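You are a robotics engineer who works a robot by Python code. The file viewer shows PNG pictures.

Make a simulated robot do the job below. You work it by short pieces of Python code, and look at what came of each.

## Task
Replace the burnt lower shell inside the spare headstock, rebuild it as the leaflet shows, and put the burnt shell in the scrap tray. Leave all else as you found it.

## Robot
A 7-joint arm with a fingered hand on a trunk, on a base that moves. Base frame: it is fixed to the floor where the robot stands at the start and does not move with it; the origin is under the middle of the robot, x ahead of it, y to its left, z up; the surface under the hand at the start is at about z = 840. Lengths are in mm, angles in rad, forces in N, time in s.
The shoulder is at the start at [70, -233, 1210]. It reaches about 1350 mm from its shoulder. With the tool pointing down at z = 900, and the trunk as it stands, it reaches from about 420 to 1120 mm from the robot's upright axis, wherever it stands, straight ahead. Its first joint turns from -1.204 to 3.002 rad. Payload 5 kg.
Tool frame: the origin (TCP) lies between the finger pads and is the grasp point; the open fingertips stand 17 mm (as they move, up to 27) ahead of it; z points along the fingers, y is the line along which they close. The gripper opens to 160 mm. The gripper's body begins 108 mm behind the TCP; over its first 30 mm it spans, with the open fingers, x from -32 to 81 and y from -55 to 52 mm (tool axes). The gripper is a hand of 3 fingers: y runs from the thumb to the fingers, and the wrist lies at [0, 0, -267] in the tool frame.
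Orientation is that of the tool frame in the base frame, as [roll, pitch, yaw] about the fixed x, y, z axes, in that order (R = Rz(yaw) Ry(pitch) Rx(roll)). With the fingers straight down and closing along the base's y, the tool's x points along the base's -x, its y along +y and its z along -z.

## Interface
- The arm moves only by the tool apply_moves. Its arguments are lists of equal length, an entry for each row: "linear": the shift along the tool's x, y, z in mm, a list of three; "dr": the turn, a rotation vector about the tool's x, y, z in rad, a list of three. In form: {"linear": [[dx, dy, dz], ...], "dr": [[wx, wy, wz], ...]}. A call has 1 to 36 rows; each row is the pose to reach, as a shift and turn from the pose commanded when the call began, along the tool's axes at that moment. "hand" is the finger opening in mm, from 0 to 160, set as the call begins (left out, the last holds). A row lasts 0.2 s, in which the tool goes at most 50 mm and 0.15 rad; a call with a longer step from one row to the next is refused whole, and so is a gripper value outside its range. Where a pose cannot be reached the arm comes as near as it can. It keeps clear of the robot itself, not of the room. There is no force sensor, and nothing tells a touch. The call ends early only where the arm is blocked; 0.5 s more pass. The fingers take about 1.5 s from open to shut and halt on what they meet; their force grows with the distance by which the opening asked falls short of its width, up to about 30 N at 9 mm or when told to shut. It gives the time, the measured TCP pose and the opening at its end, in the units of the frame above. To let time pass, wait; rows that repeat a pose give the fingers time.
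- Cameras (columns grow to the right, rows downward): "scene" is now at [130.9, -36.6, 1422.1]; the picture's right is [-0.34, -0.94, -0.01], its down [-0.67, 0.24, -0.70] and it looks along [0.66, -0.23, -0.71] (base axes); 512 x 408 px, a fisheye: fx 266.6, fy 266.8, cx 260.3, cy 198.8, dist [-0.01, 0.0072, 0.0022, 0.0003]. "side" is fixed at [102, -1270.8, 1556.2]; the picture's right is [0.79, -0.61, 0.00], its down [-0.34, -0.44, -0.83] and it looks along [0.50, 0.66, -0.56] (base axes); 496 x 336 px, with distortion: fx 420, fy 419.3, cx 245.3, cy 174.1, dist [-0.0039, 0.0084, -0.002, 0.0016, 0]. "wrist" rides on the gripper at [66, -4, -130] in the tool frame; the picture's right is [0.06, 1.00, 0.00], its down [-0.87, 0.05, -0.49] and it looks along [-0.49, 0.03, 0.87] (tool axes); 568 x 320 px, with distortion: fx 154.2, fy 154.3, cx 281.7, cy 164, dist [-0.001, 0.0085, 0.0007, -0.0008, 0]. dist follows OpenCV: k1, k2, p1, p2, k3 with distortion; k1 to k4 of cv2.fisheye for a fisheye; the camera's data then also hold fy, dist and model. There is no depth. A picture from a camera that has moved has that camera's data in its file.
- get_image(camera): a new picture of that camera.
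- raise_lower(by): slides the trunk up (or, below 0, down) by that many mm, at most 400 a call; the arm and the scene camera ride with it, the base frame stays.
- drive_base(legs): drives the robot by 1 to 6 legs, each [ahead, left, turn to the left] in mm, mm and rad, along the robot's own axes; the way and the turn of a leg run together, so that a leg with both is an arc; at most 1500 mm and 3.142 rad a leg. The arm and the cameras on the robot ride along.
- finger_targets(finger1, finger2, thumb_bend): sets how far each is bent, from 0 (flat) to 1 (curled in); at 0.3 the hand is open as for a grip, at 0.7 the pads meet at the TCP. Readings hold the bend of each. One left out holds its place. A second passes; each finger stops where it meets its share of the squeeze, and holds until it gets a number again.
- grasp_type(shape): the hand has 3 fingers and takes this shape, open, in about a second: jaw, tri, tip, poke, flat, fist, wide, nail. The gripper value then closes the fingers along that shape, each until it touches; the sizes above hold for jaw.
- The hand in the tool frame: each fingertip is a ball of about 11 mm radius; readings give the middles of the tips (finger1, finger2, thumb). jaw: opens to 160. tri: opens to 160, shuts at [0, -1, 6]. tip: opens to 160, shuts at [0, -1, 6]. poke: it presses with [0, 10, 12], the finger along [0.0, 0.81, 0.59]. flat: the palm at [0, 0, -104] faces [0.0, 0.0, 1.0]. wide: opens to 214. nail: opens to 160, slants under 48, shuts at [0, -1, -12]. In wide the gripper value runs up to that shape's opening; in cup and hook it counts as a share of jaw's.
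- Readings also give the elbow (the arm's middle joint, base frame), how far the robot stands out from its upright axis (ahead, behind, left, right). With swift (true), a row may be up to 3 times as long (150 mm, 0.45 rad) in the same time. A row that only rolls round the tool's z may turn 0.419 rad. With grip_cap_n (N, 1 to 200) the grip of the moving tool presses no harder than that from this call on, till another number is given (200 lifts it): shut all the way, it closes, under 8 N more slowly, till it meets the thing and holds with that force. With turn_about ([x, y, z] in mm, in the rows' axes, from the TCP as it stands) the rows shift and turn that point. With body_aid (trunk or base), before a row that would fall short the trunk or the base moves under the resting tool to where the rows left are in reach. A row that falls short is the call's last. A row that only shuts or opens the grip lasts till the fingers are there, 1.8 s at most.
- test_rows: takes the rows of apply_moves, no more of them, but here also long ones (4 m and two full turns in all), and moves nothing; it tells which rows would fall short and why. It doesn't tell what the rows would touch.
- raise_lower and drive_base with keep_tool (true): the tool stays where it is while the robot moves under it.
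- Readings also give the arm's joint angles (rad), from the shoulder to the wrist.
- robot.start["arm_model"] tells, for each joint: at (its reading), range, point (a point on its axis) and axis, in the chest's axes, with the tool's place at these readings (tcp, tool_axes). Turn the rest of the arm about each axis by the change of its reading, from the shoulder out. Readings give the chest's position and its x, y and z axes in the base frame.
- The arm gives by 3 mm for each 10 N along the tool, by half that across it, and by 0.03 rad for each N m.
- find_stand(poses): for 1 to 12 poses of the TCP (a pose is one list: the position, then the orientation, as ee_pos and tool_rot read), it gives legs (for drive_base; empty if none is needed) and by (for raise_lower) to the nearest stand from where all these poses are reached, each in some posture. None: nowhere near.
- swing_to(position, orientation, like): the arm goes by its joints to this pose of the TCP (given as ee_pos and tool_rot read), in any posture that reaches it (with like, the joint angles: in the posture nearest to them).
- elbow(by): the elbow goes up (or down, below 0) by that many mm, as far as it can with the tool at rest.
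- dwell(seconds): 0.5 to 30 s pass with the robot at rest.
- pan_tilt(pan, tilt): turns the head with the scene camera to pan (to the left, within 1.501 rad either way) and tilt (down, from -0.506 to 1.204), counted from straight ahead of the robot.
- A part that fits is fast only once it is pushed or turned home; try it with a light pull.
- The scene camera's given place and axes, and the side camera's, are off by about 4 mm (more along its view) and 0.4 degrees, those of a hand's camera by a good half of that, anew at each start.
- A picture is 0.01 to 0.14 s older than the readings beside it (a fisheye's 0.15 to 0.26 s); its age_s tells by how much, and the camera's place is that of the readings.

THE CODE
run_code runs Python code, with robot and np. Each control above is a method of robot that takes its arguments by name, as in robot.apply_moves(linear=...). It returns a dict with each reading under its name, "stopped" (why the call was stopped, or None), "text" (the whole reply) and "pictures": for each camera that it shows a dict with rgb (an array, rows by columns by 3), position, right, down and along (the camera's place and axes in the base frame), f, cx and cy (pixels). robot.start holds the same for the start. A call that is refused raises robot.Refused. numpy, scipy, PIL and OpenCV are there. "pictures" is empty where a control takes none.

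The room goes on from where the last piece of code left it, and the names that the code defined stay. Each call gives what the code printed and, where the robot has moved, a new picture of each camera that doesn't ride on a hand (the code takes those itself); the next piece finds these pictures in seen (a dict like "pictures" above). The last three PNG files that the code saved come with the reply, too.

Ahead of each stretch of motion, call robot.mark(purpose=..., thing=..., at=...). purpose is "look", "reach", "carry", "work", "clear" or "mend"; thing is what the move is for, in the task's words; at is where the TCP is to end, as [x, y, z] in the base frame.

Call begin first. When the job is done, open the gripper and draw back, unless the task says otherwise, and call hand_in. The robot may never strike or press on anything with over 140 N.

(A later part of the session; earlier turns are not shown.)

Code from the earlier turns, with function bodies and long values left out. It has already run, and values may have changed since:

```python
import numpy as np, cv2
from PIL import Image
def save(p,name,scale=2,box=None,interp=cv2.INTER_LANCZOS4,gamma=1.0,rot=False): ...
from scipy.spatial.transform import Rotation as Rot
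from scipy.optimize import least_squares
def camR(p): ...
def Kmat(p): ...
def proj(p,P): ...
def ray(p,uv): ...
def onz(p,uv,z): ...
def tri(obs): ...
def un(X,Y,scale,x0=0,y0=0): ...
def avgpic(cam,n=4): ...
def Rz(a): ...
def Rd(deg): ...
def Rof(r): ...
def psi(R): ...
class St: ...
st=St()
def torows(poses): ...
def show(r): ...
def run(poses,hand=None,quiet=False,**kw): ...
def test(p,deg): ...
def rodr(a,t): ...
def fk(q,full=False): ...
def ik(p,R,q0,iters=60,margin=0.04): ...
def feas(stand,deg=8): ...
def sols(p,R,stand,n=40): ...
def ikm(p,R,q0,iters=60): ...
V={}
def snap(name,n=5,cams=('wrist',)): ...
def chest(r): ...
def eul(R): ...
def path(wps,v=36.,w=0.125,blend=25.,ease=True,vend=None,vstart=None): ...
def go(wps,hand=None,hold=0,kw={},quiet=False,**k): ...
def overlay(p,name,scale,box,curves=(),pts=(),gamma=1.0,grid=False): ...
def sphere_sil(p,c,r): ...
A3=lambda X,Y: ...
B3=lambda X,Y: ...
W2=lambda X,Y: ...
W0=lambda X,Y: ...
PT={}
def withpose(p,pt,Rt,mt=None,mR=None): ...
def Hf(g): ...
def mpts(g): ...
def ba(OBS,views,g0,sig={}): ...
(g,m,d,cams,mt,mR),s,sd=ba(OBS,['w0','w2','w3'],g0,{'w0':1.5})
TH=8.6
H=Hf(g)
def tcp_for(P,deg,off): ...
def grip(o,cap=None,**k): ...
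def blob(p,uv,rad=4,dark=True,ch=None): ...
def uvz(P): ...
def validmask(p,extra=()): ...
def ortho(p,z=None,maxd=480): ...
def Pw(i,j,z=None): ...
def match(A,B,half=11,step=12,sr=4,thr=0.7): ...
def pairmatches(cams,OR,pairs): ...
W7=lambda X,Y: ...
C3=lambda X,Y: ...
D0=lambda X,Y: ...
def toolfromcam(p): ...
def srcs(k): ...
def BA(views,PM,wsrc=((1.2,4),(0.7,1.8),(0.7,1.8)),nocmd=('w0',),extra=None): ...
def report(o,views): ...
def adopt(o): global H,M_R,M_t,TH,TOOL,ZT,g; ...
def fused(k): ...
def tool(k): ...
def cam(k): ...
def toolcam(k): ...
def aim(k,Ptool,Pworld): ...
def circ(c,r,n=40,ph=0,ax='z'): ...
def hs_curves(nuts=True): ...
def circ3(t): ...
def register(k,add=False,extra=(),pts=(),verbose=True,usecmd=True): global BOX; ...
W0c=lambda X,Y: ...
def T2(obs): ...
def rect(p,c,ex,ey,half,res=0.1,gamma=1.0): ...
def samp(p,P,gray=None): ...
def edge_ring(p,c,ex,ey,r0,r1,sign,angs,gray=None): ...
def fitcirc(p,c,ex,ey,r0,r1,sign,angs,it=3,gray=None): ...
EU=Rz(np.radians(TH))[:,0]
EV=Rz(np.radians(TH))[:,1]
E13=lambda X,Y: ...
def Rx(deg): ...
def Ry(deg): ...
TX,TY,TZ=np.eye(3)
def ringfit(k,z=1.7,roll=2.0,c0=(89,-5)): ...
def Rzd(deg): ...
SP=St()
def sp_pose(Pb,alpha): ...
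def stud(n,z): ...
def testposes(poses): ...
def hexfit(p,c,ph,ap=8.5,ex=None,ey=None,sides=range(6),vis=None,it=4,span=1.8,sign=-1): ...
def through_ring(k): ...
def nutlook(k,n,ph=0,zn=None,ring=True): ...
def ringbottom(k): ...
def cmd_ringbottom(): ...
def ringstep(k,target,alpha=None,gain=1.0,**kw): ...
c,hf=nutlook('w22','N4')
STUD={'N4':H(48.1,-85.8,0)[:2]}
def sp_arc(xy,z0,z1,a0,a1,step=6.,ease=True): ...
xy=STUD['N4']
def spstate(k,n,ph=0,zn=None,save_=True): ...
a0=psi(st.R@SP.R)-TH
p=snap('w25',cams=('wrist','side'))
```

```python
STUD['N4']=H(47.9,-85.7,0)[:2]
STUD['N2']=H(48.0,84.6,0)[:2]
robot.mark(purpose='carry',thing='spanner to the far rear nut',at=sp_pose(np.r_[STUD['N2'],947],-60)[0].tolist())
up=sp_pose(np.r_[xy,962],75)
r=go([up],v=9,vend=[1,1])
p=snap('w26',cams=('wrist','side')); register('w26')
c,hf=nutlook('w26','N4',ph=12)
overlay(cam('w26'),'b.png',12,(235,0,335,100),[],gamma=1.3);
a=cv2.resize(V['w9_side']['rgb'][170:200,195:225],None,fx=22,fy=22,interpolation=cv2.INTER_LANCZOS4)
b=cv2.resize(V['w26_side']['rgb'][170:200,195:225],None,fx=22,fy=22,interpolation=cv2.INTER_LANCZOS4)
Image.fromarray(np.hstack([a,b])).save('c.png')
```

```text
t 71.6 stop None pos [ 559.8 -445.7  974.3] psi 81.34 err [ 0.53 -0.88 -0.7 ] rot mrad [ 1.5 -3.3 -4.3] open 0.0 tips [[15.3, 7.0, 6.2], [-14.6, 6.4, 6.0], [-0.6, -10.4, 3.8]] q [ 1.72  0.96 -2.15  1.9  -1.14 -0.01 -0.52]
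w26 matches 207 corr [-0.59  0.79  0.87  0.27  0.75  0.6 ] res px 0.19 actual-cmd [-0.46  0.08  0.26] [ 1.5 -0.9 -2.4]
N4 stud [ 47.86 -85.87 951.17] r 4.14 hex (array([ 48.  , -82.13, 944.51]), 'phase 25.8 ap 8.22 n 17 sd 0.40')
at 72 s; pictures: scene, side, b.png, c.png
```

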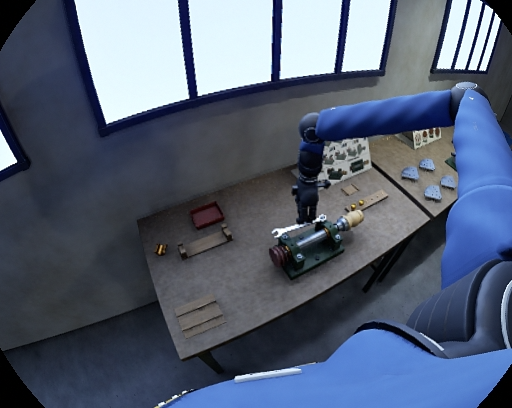

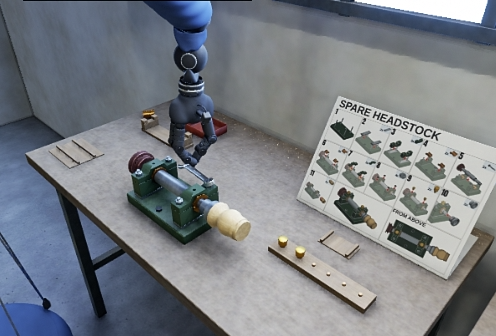

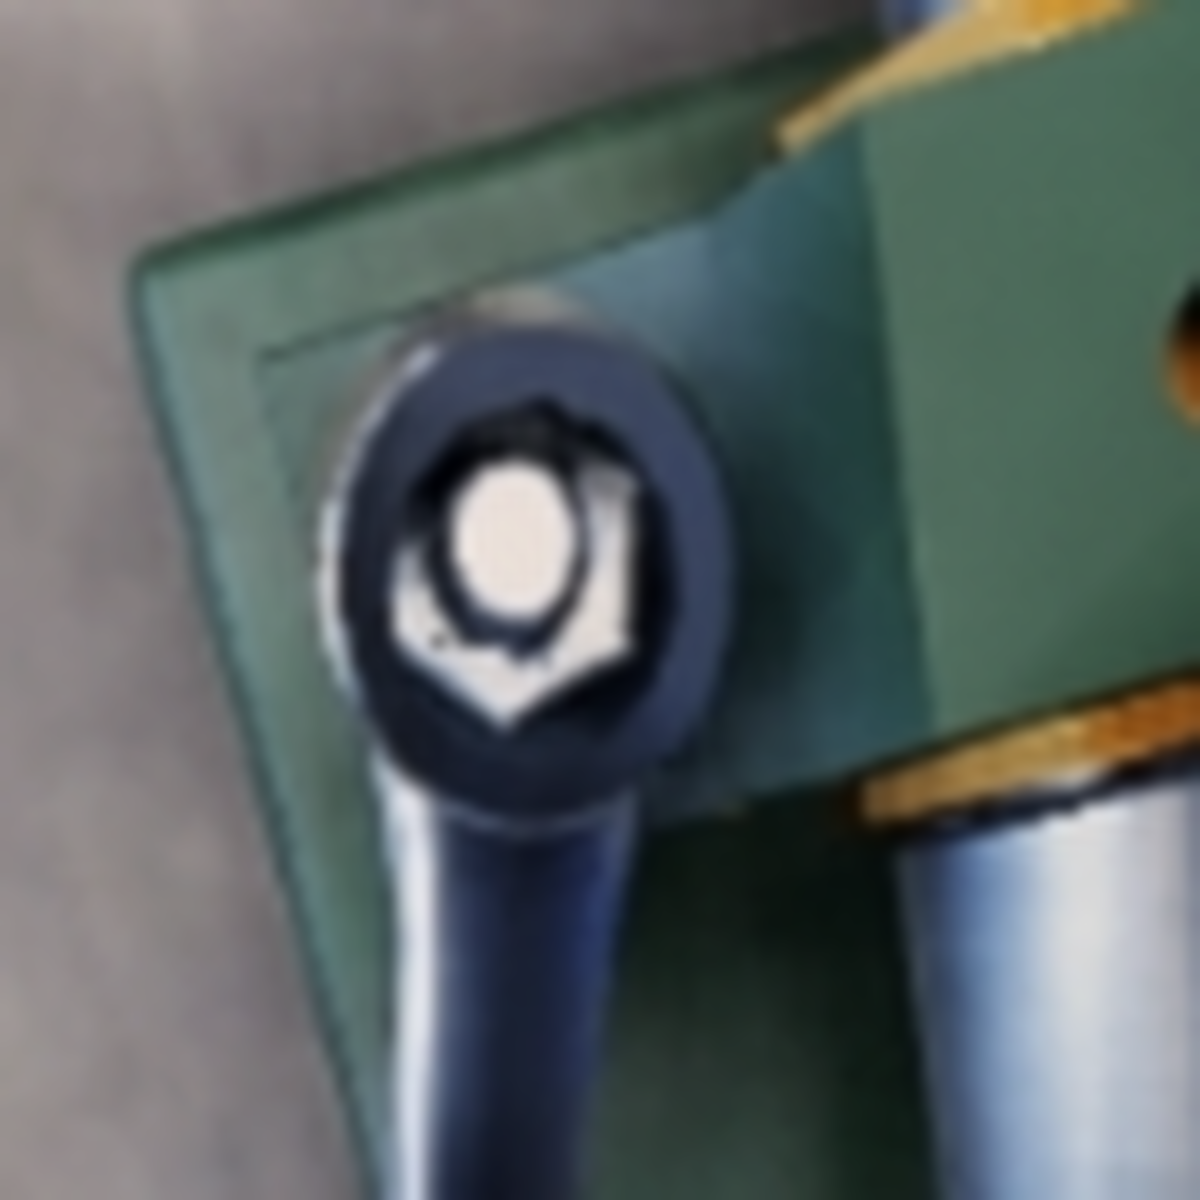

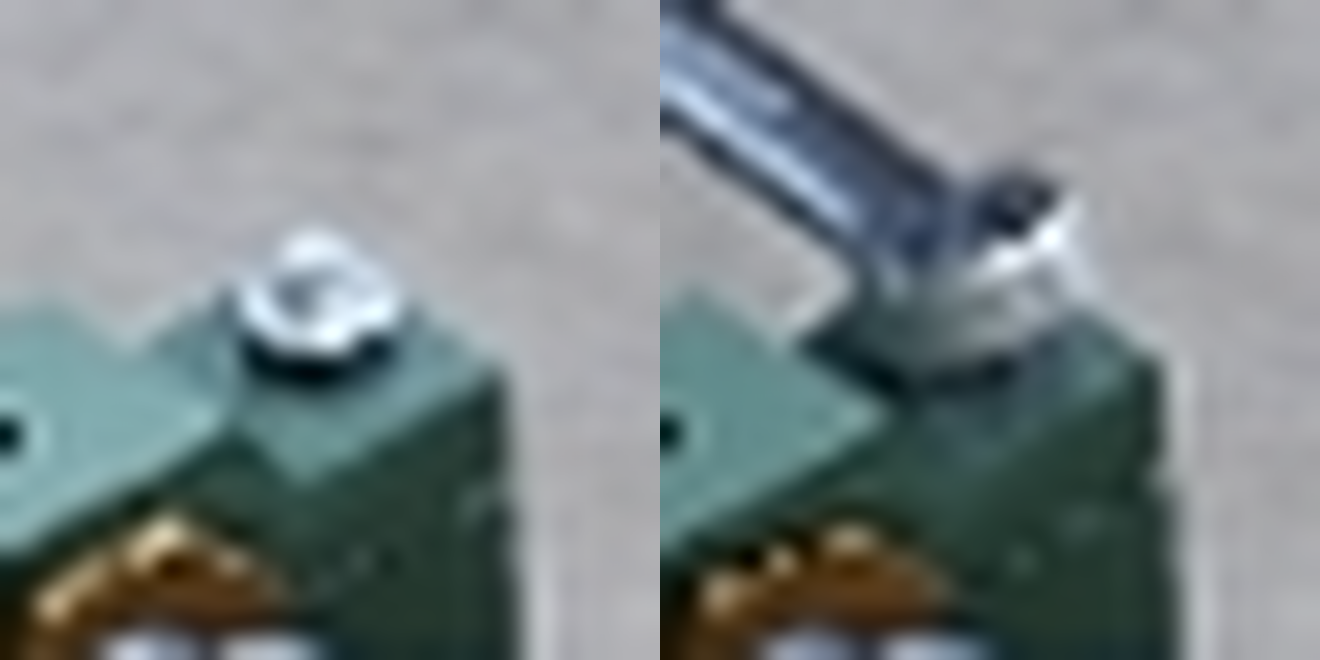

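```python
save(V['w26'],'a.png',5,(185,0,385,275),gamma=0.8)
save(V['w26_side'],'b.png',14,(150,130,240,215),gamma=0.8)
snap('w26',5,('scene',))
save(V['w26_scene'],'c.png',14,(262,185,350,260),gamma=0.7)
```

```text
at 72 s; pictures: a.png, b.png, c.png
```

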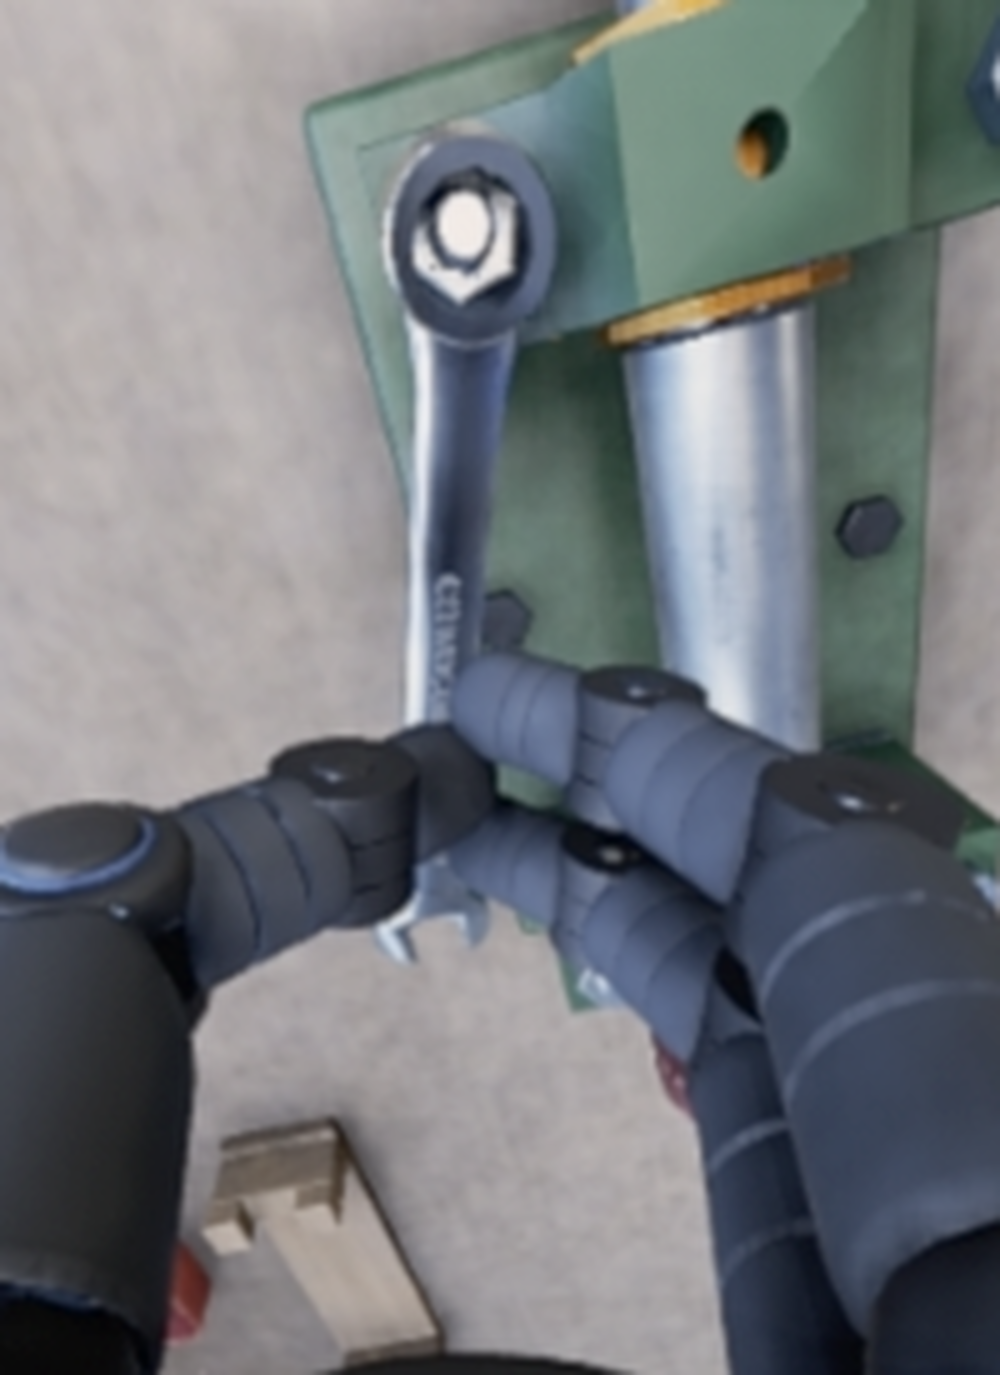

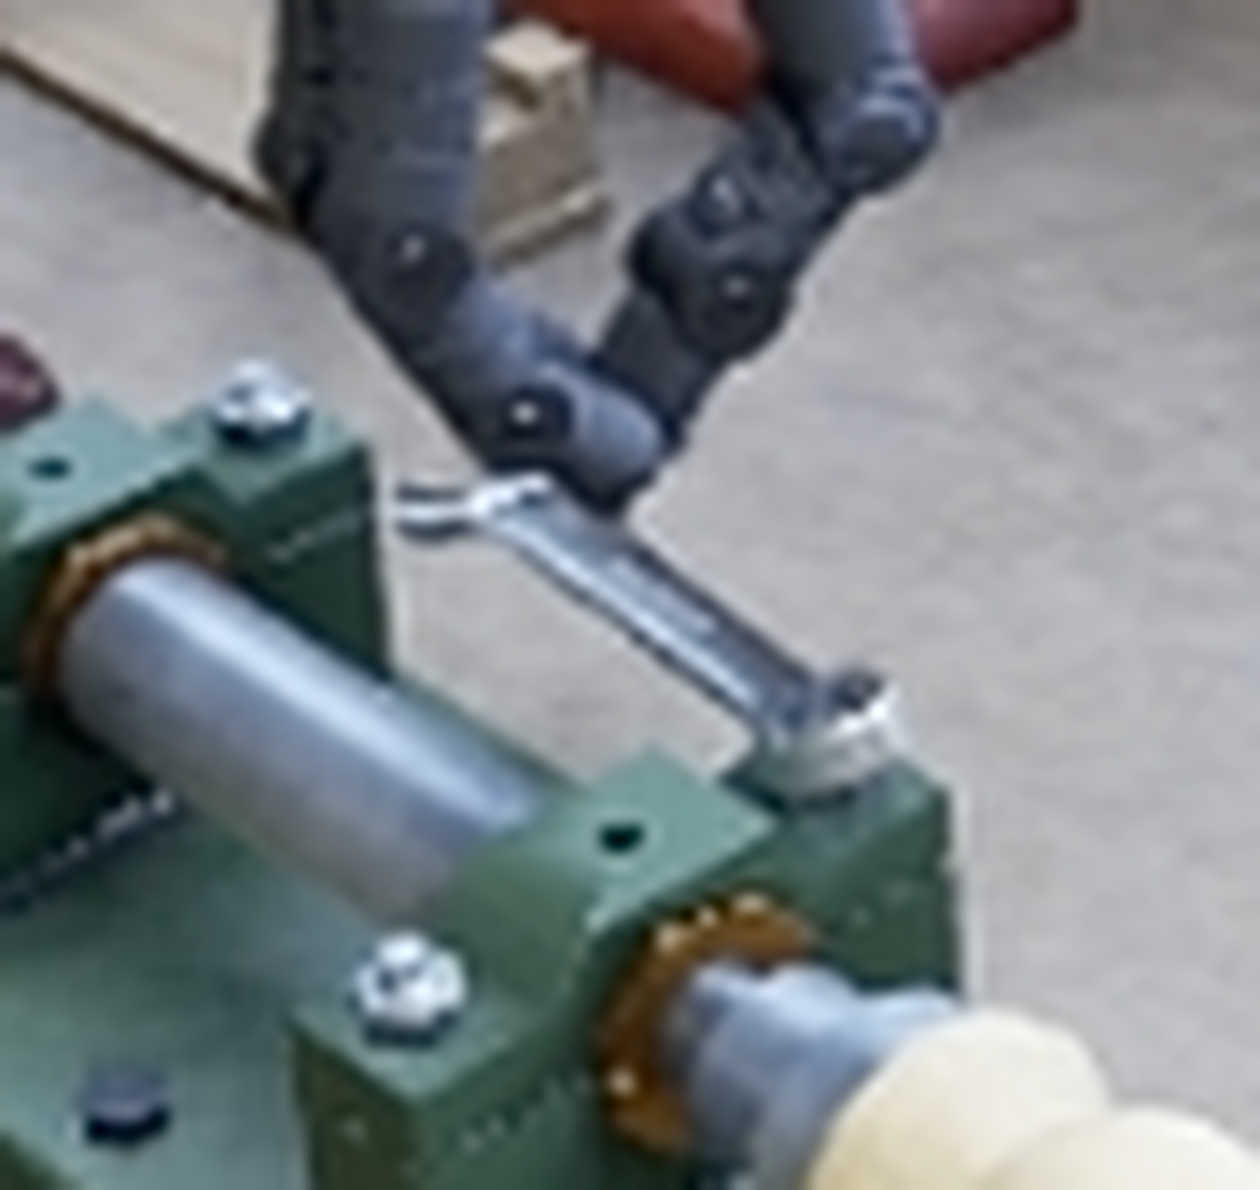

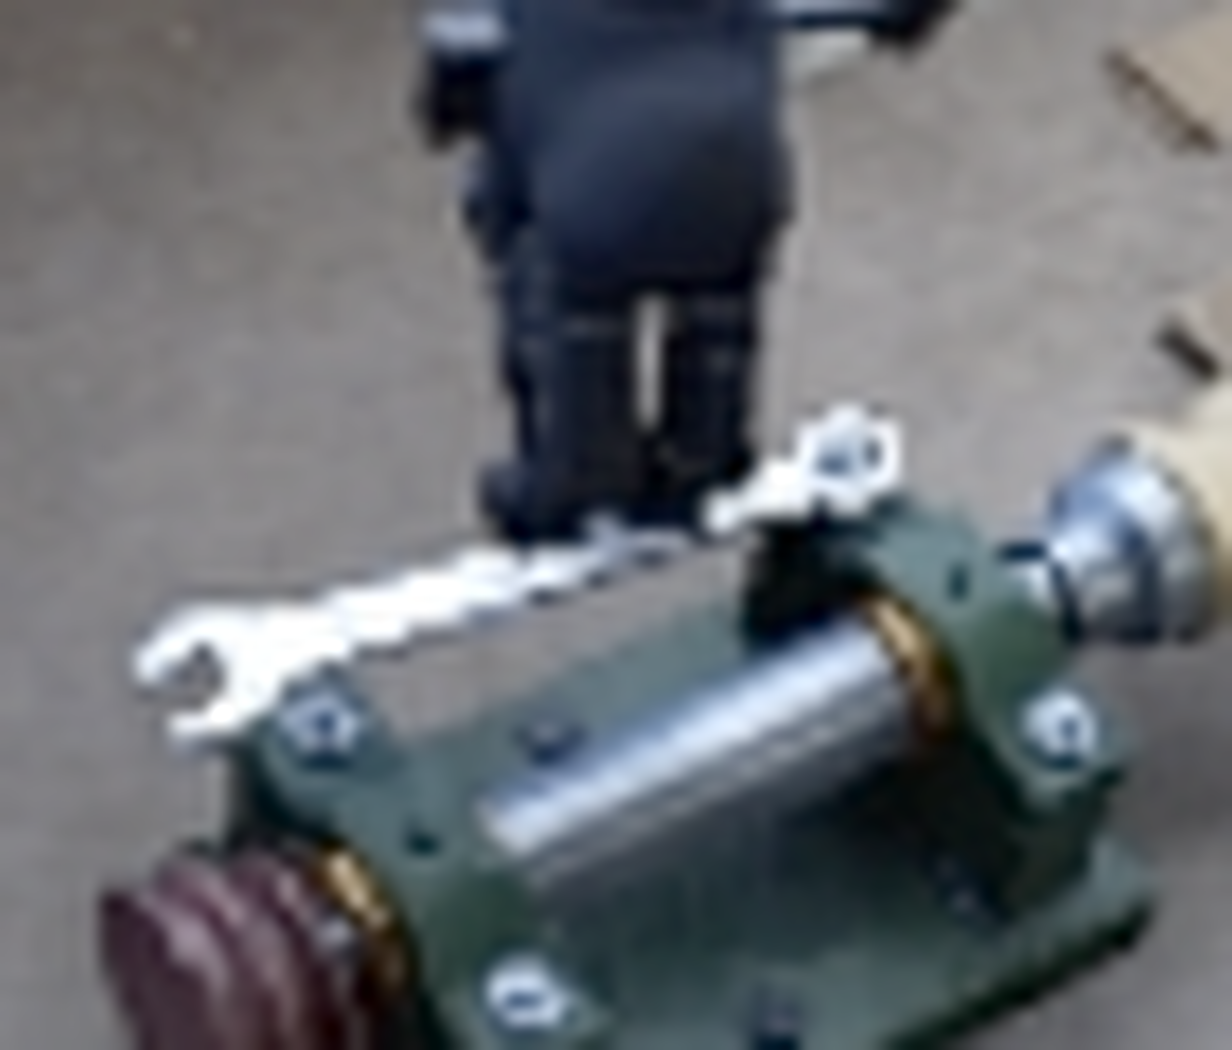

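```python
def refit(p,pts,sp=4.,sr=7.):
    def mk(x):
        q=dict(p); q['position']=p['position']+x[:3]; Rc=camR(p)@Rot.from_rotvec(x[3:]/1000).as_matrix(); q['right'],q['down'],q['along']=Rc; return q
    f=lambda x:np.r_[np.concatenate([(proj(mk(x),P)[0]-uv)/0.3 for P,uv in pts]),x[:3]/sp,x[3:]/sr]
    s=least_squares(f,np.zeros(6),loss='soft_l1'); print('refit',s.x,(s.fun[:-6]*0.3).round(1)); return mk(s.x)
u9=lambda X,Y:un(X,Y,9,115,140); u8=lambda X,Y:un(X,Y,8,250,180)
sidepts=[(stud('N1',947),u9(213,290)),(stud('N2',947),u9(483,170)),(stud('N3',947),u9(577,543)),(stud('N4',947),u9(851,393)),
 (H(0,85,g['zh']),un(32,209,9,150,140)),(H(0,-85,g['zh']),un(402,447,9,150,140)),(H(-55.1,0,875.9),u9(396,614)),
 (PT['hole1'],u8(262,526)),(PT['hole2'],u8(395,610)),(PT['peg1'],u8(510,675)),(PT['peg2'],u8(627,749)),(PT['peg3'],u8(751,830)),(PT['peg4'],u8(882,914)),(H(190.1,-297.2,859.6),un(193,158,14,295,210))]
SIDE=refit(V['w26_side'],sidepts)
def side(k): q=dict(SIDE); q['rgb']=V[k+'_side']['rgb']; return q
us=lambda X,Y:un(X,Y,14,262,185)
SC=refit(V['w26_scene'],[(stud('N1',947),us(522,995)),(stud('N2',947),us(320,720)),(stud('N3',947),us(1062,726)),(H(0,85,g['zh']),us(424,840)),(H(0,-85,g['zh']),us(958,580)),(H(55.1,0,875.9),us(548,740)),(H(-55.1,0,875.9),us(775,1025))])
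SPM={'ring':(0,0,0),'A':(-203,-3.8,4),'B':(-196.5,17.5,4),'G':(-62,0,2.5)}
uw=lambda X,Y:un(X,Y,5,185,0); ud=lambda X,Y:un(X,Y,14,150,130)
ob=[('ring',cam('w26'),un(537,573,12,235,0)),('A',cam('w26'),uw(410,965)),('B',cam('w26'),uw(476,948)),('ring',SIDE,ud(828,712)),('A',SIDE,ud(395,490)),('B',SIDE,ud(395,520)),('ring',SC,us(848,455)),('A',SC,us(138,668)),('B',SC,us(172,735))]
def sppose(x): return H(*x[:3]),Rd(TH+x[3])@Ry(x[4])@Rx(x[5])
def f(x):
    P,R=sppose(x); return np.concatenate([(proj(c_,P+R@np.array(SPM[n]))[0]-uv)/0.4 for n,c_,uv in ob])
s=least_squares(f,[48,-85,950,75,10,0]); print(s.x,(s.fun*0.4).round(1),np.sqrt(np.diag(np.linalg.inv(s.jac.T@s.jac))))
Psp,Rspw=sppose(s.x)
def sp_curves(P,R):
    cs=[circ((0,0,0),13.55),circ((0,0,11),13.55),np.array([(-12,8,3),(-170,8,3),(-196.5,17.5,3)]),np.array([(-12,-8,3),(-170,-8,3),(-203,-3.8,3)]),np.array([(-12,8,8),(-170,8,8)]),np.array([(-12,-8,8),(-170,-8,8)])]
    return [P+c_@R.T for c_ in cs]
overlay(cam('w26'),'a.png',6,(235,10,335,205),sp_curves(Psp,Rspw),gamma=0.8)
overlay(side('w26'),'b.png',20,(170,155,225,195),sp_curves(Psp,Rspw),gamma=0.8);
```

```text
refit [ 1.99 -2.87  1.48  2.88 -1.95 -3.44] [ 0.  -0.3 -0.4 -0.8  0.1 -0.7 -0.1 -0.6  0.1  0.5 -0.1  0.4 -0.   0.4  0.3  0.2  0.1  0.3  0.3  0.   0.1  0.2 -0.  -0.3 -0.3 -0.6 -0.1  0.4]
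refit [-5.75 -2.67 -0.7   7.9  -7.31  2.6 ] [ 0.3  0.1  0.  -0.1  0.1 -0.4 -0.1  0.5 -0.1  0.5 -0.1 -0.4 -0.1  0. ]
[ 47.11 -83.44 953.35  72.55  14.9   10.59] [-0.3  0.3  1.8 -0.4  0.8 -0.9 -0.5  0.   5.5 -2.8 -0.3 -1.3  0.1  0.6 -0.1  1.4  0.5  1. ] [0.3  0.26 1.   0.16 0.3  2.5 ]
at 72 s; pictures: a.png, b.png
```

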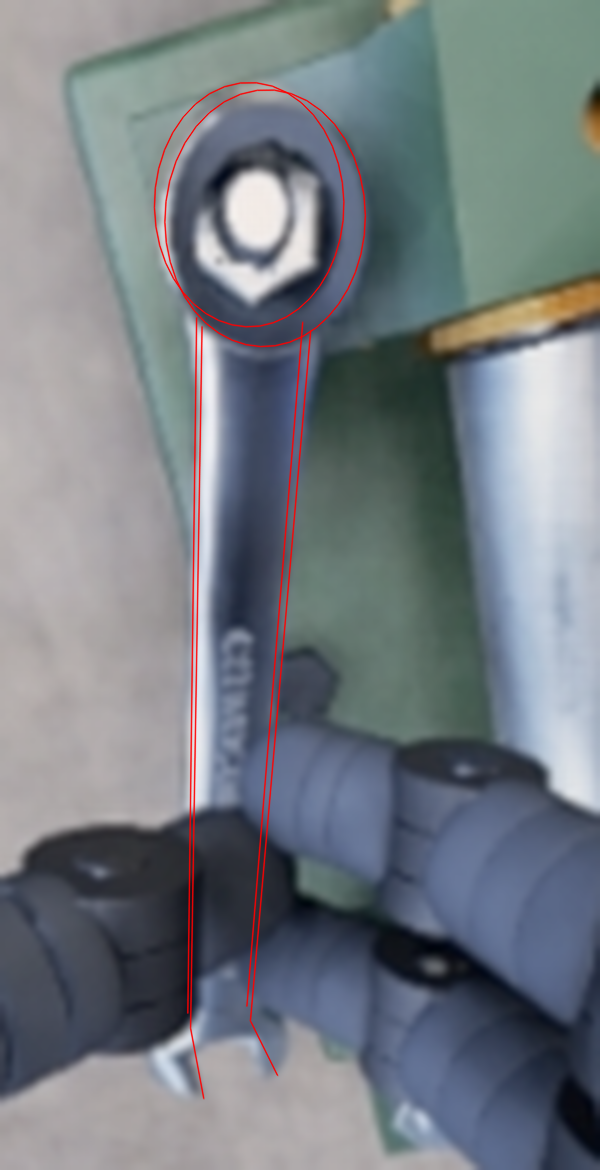

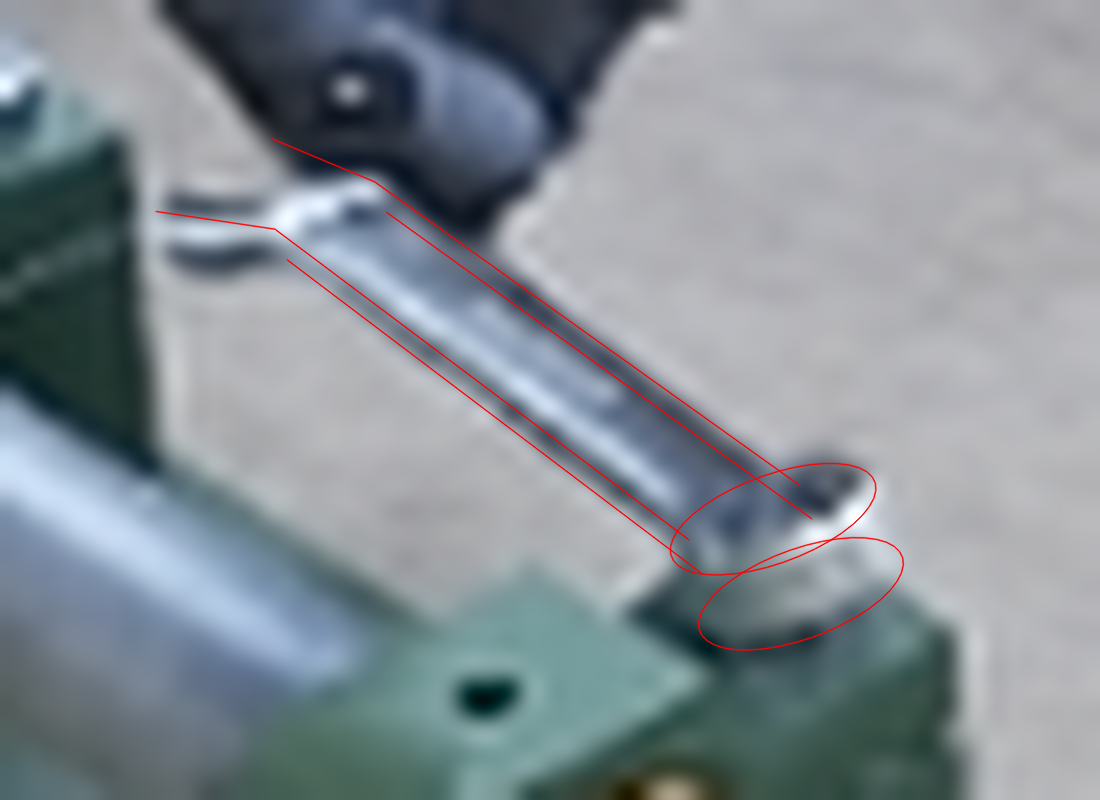

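```python
def onplane(p,uv,P0,n):
    d=ray(p,uv); o=p['position']; return o+d*((np.asarray(P0)-o)@n)/(d@n)
u7=lambda X,Y:un(X,Y,7,180,60)
print('open42 f1 DIP',onplane(toolcam('w9'),u7(1165,560),[25,0,0],TX),'PIP',onplane(toolcam('w9'),un(972,406,2.5),[27,0,0],TX),'thumb DIP',onplane(toolcam('w9'),u7(350,652),[11,0,0],TX),'PIP',onplane(toolcam('w9'),un(430,430,2.5),[14,0,0],TX))
print('shut f1 DIP',onplane(toolcam('w26'),uw(640,688),[25,0,0],TX),'PIP',onplane(toolcam('w26'),uw(850,798),[27,0,0],TX),'thumb DIP',onplane(toolcam('w26'),uw(332,772),[11,0,0],TX),'PIP',onplane(toolcam('w26'),uw(70,840),[14,0,0],TX))
print('open160 f1 DIP',onplane(toolcam('w2'),un(1000,363,2.5),[25,0,0],TX),'PIP',onplane(toolcam('w2'),un(1040,422,2.5),[27,0,0],TX))
# spindle radii
c9=cam('w9')
for nm,uv in [('mid L',u7(627,800)),('mid R',u7(793,800)),('journal L',u7(678,360)),('journal R',u7(806,370)),('pulley L',u7(545,76)),('pulley R',u7(978,110)),('pulley2 L',u7(551,183)),('pulley2 R',u7(968,210)),('pulley3 L',u7(582,290)),('pulley3 R',u7(911,315)),('flange L',u7(614,393)),('flange R',u7(866,405))]:
    print(nm,uvz(onz(c9,uv,919.5)))
u12=lambda X,Y:un(X,Y,12,235,0)
rimtop=[u12(537,325),u12(735,575),u12(530,823),u12(338,570),u12(680,390),u12(680,735),u12(390,745),u12(405,388)]
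rimbot=[u12(520,285),u12(318,560),u12(390,355)]
ob=[('A',cam('w26'),uw(410,965)),('B',cam('w26'),uw(476,948)),('ring',SIDE,ud(828,712)),('B',SIDE,ud(395,503)),('ring',SC,us(848,455)),('A',SC,us(138,668)),('B',SC,us(172,735))]
def f(x):
    P,R=sppose(x); r=[(proj(c_,P+R@np.array(SPM[n]))[0]-uv)/0.7 for n,c_,uv in ob]
    for pts_,h in ((rimtop,0),(rimbot,11)):
        c0=P+h*R[:,2]; r.append([(np.linalg.norm(onplane(cam('w26'),uv,c0,R[:,2])-c0)-13.5)/0.25 for uv in pts_])
    return np.concatenate(r)
s=least_squares(f,s.x); print(s.x,(s.fun).round(1),np.sqrt(np.diag(np.linalg.inv(s.jac.T@s.jac))))
Psp,Rspw=sppose(s.x); print('shank centre at grip',uvz(Psp+Rspw@[-88,0,5.5]), 'low rim',(Psp+Rspw@[-13.5,0,11])[2])
overlay(cam('w26'),'a.png',6,(235,10,335,205),sp_curves(Psp,Rspw),gamma=0.8)
overlay(side('w26'),'b.png',20,(170,155,225,195),sp_curves(Psp,Rspw),gamma=0.8);
```

```text
open42 f1 DIP [ 25.    52.47 -11.49] PIP [ 27.    62.35 -52.04] thumb DIP [ 11.  -41.3 -19.6] PIP [ 14.   -64.3  -54.74]
shut f1 DIP [ 25.    25.   -10.67] PIP [ 27.    42.72 -50.79] thumb DIP [ 11.   -24.19 -19.74] PIP [ 14.   -51.57 -48.76]
open160 f1 DIP [ 25.    94.07 -16.45] PIP [ 27.    73.97 -57.99]
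mid L [-19.29   4.92 919.5 ]
mid R [ 21.09   7.65 919.5 ]
journal L [-11.65 108.9  919.5 ]
journal R [ 13.66 108.65 919.5 ]
pulley L [-37.03 155.1  919.5 ]
pulley R [ 39.38 154.83 919.5 ]
pulley2 L [-36.2  138.45 919.5 ]
pulley2 R [ 40.47 138.93 919.5 ]
pulley3 L [-30.52 120.56 919.5 ]
pulley3 R [ 32.78 120.16 919.5 ]
flange L [-24.11 101.74 919.5 ]
flange R [ 26.37 102.68 919.5 ]
[ 46.82 -82.71 953.34  71.66  14.82  10.57] [ 0.4 -0.2 -0.8 -0.6 -1.1 -0.   0.5 -0.8  0.1  1.  -0.6  1.2  0.1  0.7 -1.9 -0.2  0.1 -0.1 -0.2 -1.1  0.1 -0.9  2.7 -0.2 -0.8] [0.14 0.16 0.77 0.23 0.33 1.39]
shank centre at grip [ 74.11  -3.58 925.6 ] low rim 939.4330676471234
at 72 s; pictures: a.png, b.png
```

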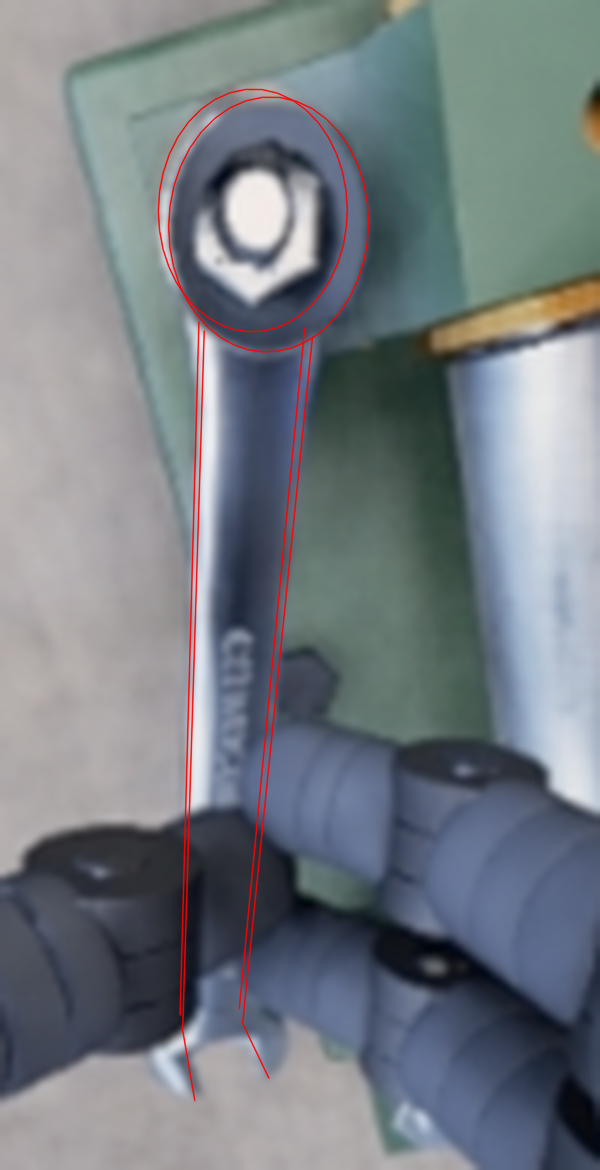

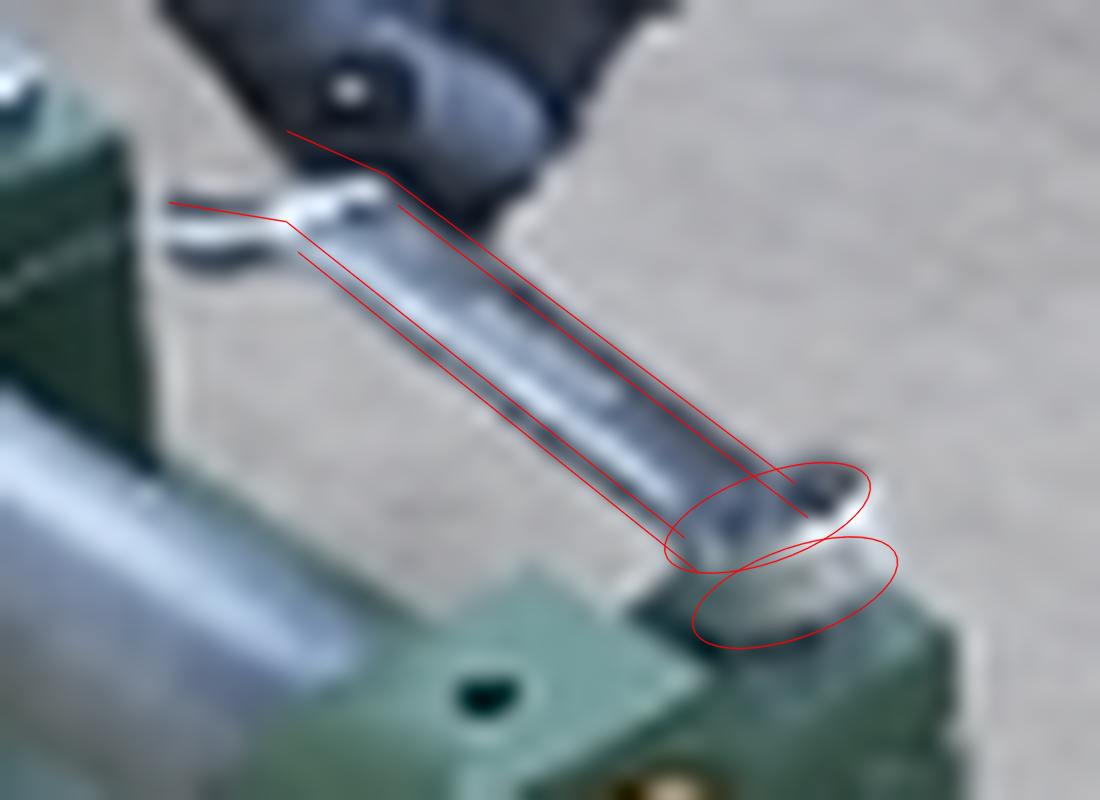

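```python
Rg=Rd(TH+72.2)@Ry(14.8)@Rx(2)
cs=Psp+Rspw@[-90,0,5.5]
tp=cs-Rg@[0,-0.5,5.3]
robot.mark(purpose='mend',thing='grip the spanner anew',at=tp.tolist())
r=go([(tp-Rg[:,2]*22,Rg)],hand=32,v=10,w=0.06,hold=1)
p=snap('w27',cams=('wrist','side')); register('w27')
overlay(cam('w27'),'a.png',6,(235,5,335,255),sp_curves(Psp,Rspw),gamma=0.8)
overlay(side('w27'),'b.png',20,(165,145,225,195),sp_curves(Psp,Rspw),gamma=0.8);
save(p,'c.png',6,(235,5,335,255),gamma=0.8)
```

```text
t 73.7 stop None pos [ 565.  -438.1  951.5] psi 81.22 err [-1.01  0.7   0.05] rot mrad [1.8 3.  0.6] open 31.6 tips [[14.7, 26.3, 6.8], [-14.4, 26.3, 5.7], [-0.1, -27.9, 4.5]] q [ 1.71  0.78 -2.21  1.91 -1.26 -0.2  -0.31]
w27 matches 233 corr [-1.51  0.31  0.09  0.17  0.35 -0.63] res px 0.16 actual-cmd [-1.6   0.01  0.27] [ 0.1  3.5 -1.4]
at 74 s; pictures: scene, side, a.png, b.png, c.png
```

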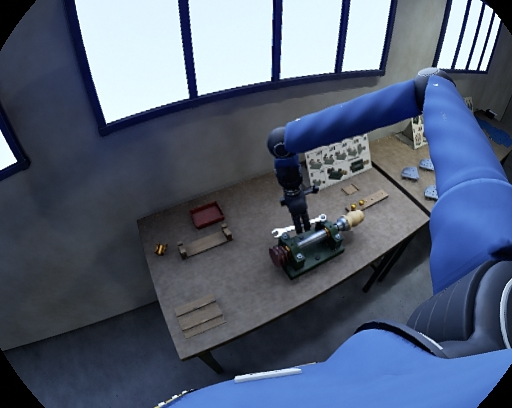

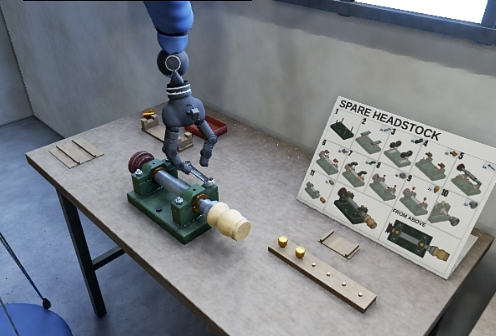

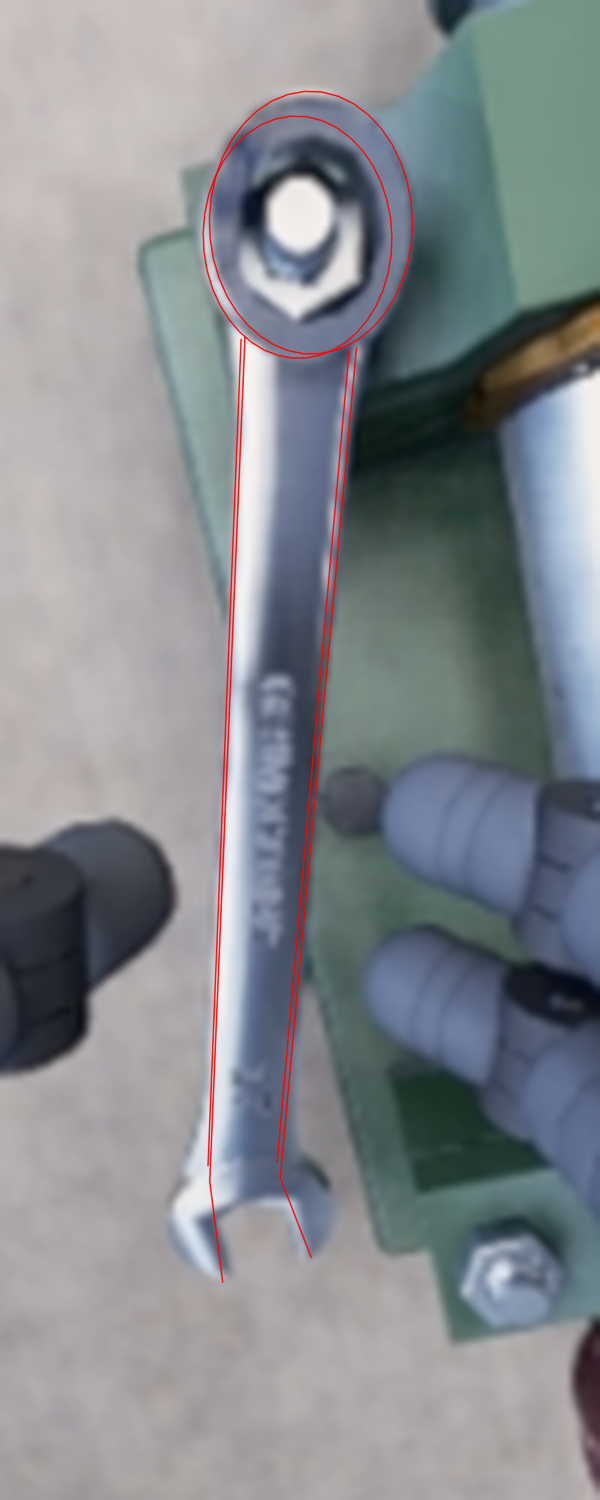

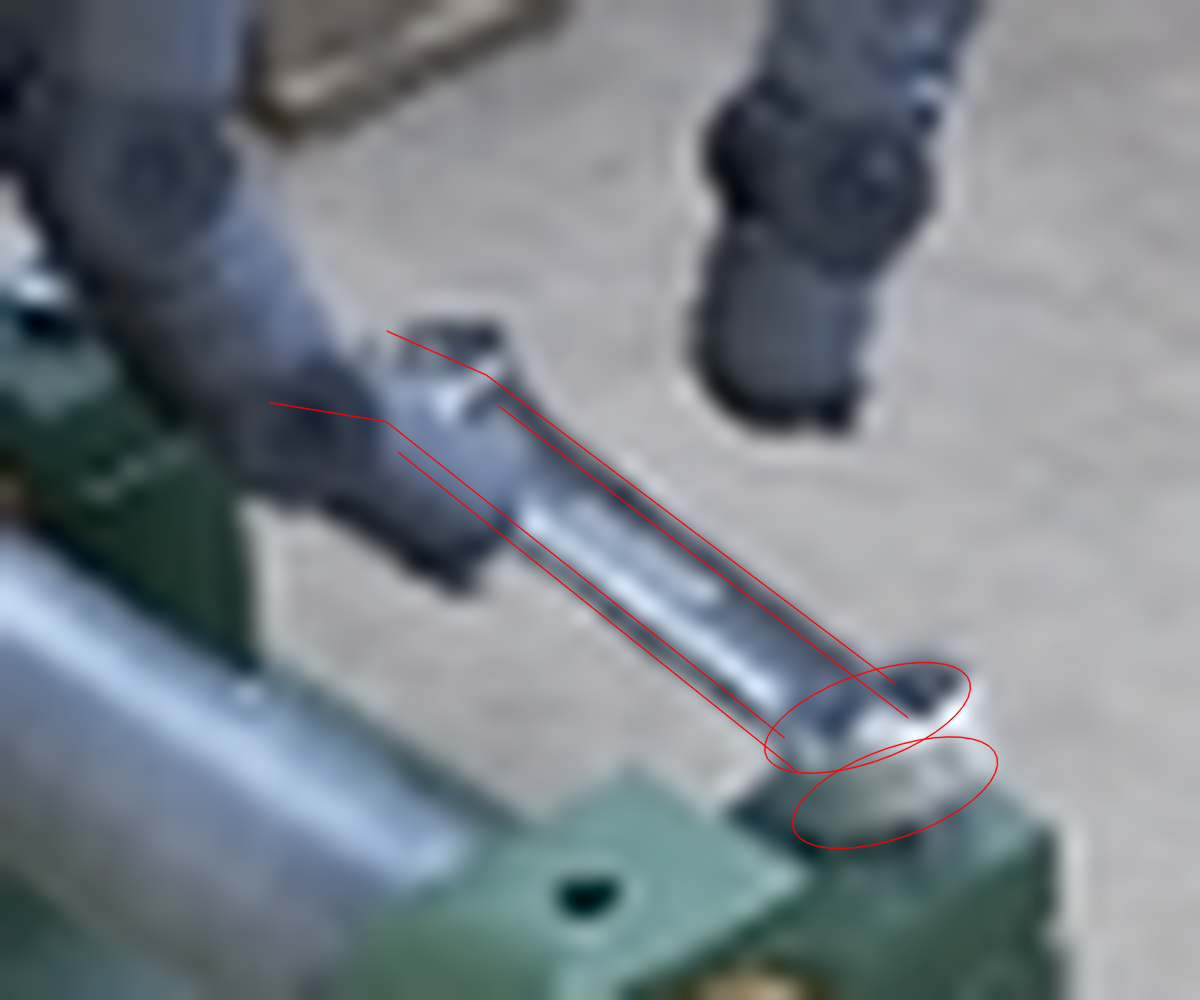

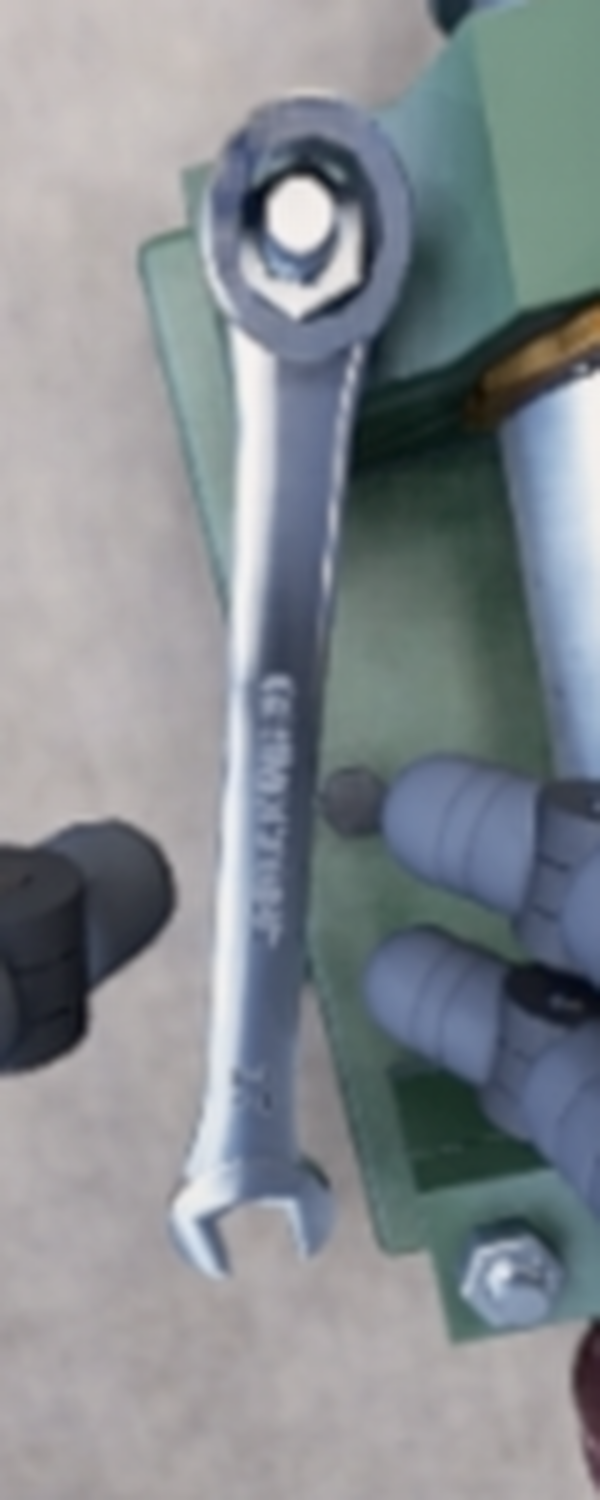

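```python
u6=lambda X,Y:un(X,Y,6,235,5)
print('G',T2([('w26',uw(447,576)),('w27',u6(276,677))]))
SPM.update(G=(-55.6,0,2.5),E=(-108.9,0,2.5),throat=(-177.5,0,2))
ob=[('A',cam('w26'),uw(410,965)),('B',cam('w26'),uw(476,948)),('ring',SIDE,ud(828,712)),('B',SIDE,ud(395,508)),('ring',SC,us(848,455)),('A',SC,us(138,668)),('B',SC,us(172,735)),
('G',cam('w26'),uw(447,576)),('G',cam('w27'),u6(276,677)),('E',cam('w27'),u6(265,945)),('A',cam('w27'),u6(226,1280)),('B',cam('w27'),u6(305,1258)),('A',SIDE,un(365,350,20,165,145))]
rim27=[u6(310,97),u6(412,228),u6(305,360),u6(211,228),u6(385,135),u6(378,322),u6(236,320),u6(240,135)]
def f(x):
    P,R=sppose(x); r=[(proj(c_,P+R@np.array(SPM[n]))[0]-uv)/0.6 for n,c_,uv in ob]
    for k,pts_,h in (('w26',rimtop,0),('w26',rimbot,11),('w27',rim27,0)):
        c0=P+h*R[:,2]; r.append([(np.linalg.norm(onplane(cam(k),uv,c0,R[:,2])-c0)-13.4)/0.25 for uv in pts_])
    return np.concatenate(r)
s=least_squares(f,s.x,loss='soft_l1'); print(s.x,(s.fun).round(1),np.sqrt(np.diag(np.linalg.inv(s.jac.T@s.jac))))
Psp,Rspw=sppose(s.x); cs=Psp+Rspw@[-90,0,5.5]; print('shank centre at grip',uvz(cs), 'low rim',(Psp+Rspw@[-13.5,0,11])[2],'G model',uvz(Psp+Rspw@np.array(SPM['G'])))
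```

```text
G (array([ 561.18, -475.22,  934.22]), array([ 65.31, -29.99, 934.22]), [[-0.0, 0.0], [0.0, -0.0]])
[ 46.89 -82.5  953.11  71.74  14.71  10.29] [ 0.7  0.1 -0.7 -0.3 -1.4  0.   0.3 -1.6 -0.   1.3 -0.8  1.4  0.1  0.8  1.1 -3.1  1.3 -4.5 -0.9 -0.1 -0.9  0.1  1.7 -0.6  1.7 -1.2 -0.5  0.3 -0.4  0.3  1.1
 -1.3 -0.1  0.2  4.2  0.4  0.6 -0.5  0.8  2.6 -0.5  1.2  0.2  2.5 -0.6] [0.12 0.17 0.53 0.19 0.23 1.36]
shank centre at grip [ 74.67  -1.45 925.01] low rim 939.2094928273686 G model [ 63.97 -32.17 936.61]
at 74 s; pictures: none, as the robot has not moved
```

```python
cs2=cs+0.5*EU+0.6*EV-[0,0,1.9]
Rg=Rd(TH+72.0)@Ry(14.8)@Rx(3)
e27=tool('w27')[0]-V['w27']['cmd'][0]
tp=cs2-Rg@[0,-0.6,5.2]-0.6*e27
r=go([(tp,Rg)],v=8,hold=1)
p=snap('w28',cams=('wrist','side')); register('w28')
pt,Rt=tool('w28'); print('shank in tool',Rt.T@(cs-pt),Rt.T@(cs2-pt))
overlay(cam('w28'),'a.png',6,(235,5,335,255),sp_curves(Psp,Rspw),gamma=0.8)
overlay(side('w28'),'b.png',20,(165,145,225,195),[],gamma=0.8);
print('G',T2([('w26',uw(447,576)),('w27',u6(276,677))]))
```

```text
t 75.4 stop None pos [ 566.4 -443.2  928.7] psi 81.14 err [-0.55  0.31  0.76] rot mrad [-1.4  7.8 -2. ] open 31.6 tips [[14.7, 26.3, 6.8], [-14.4, 26.3, 5.7], [-0.1, -27.9, 4.5]] q [ 1.67  0.78 -2.22  1.88 -1.23 -0.24 -0.32]
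w28 matches 219 corr [-0.16 -0.78  0.22 -0.48  0.39 -0.49] res px 0.23 actual-cmd [-0.54 -0.94  0.35] [-1.3  7.1 -2.4]
shank in tool [0.3  0.15 3.47] [-0.89 -0.07  5.13]
G (array([ 561.18, -475.22,  934.22]), array([ 65.31, -29.99, 934.22]), [[-0.0, 0.0], [0.0, -0.0]])
at 75 s; pictures: scene, side, a.png, b.png
```

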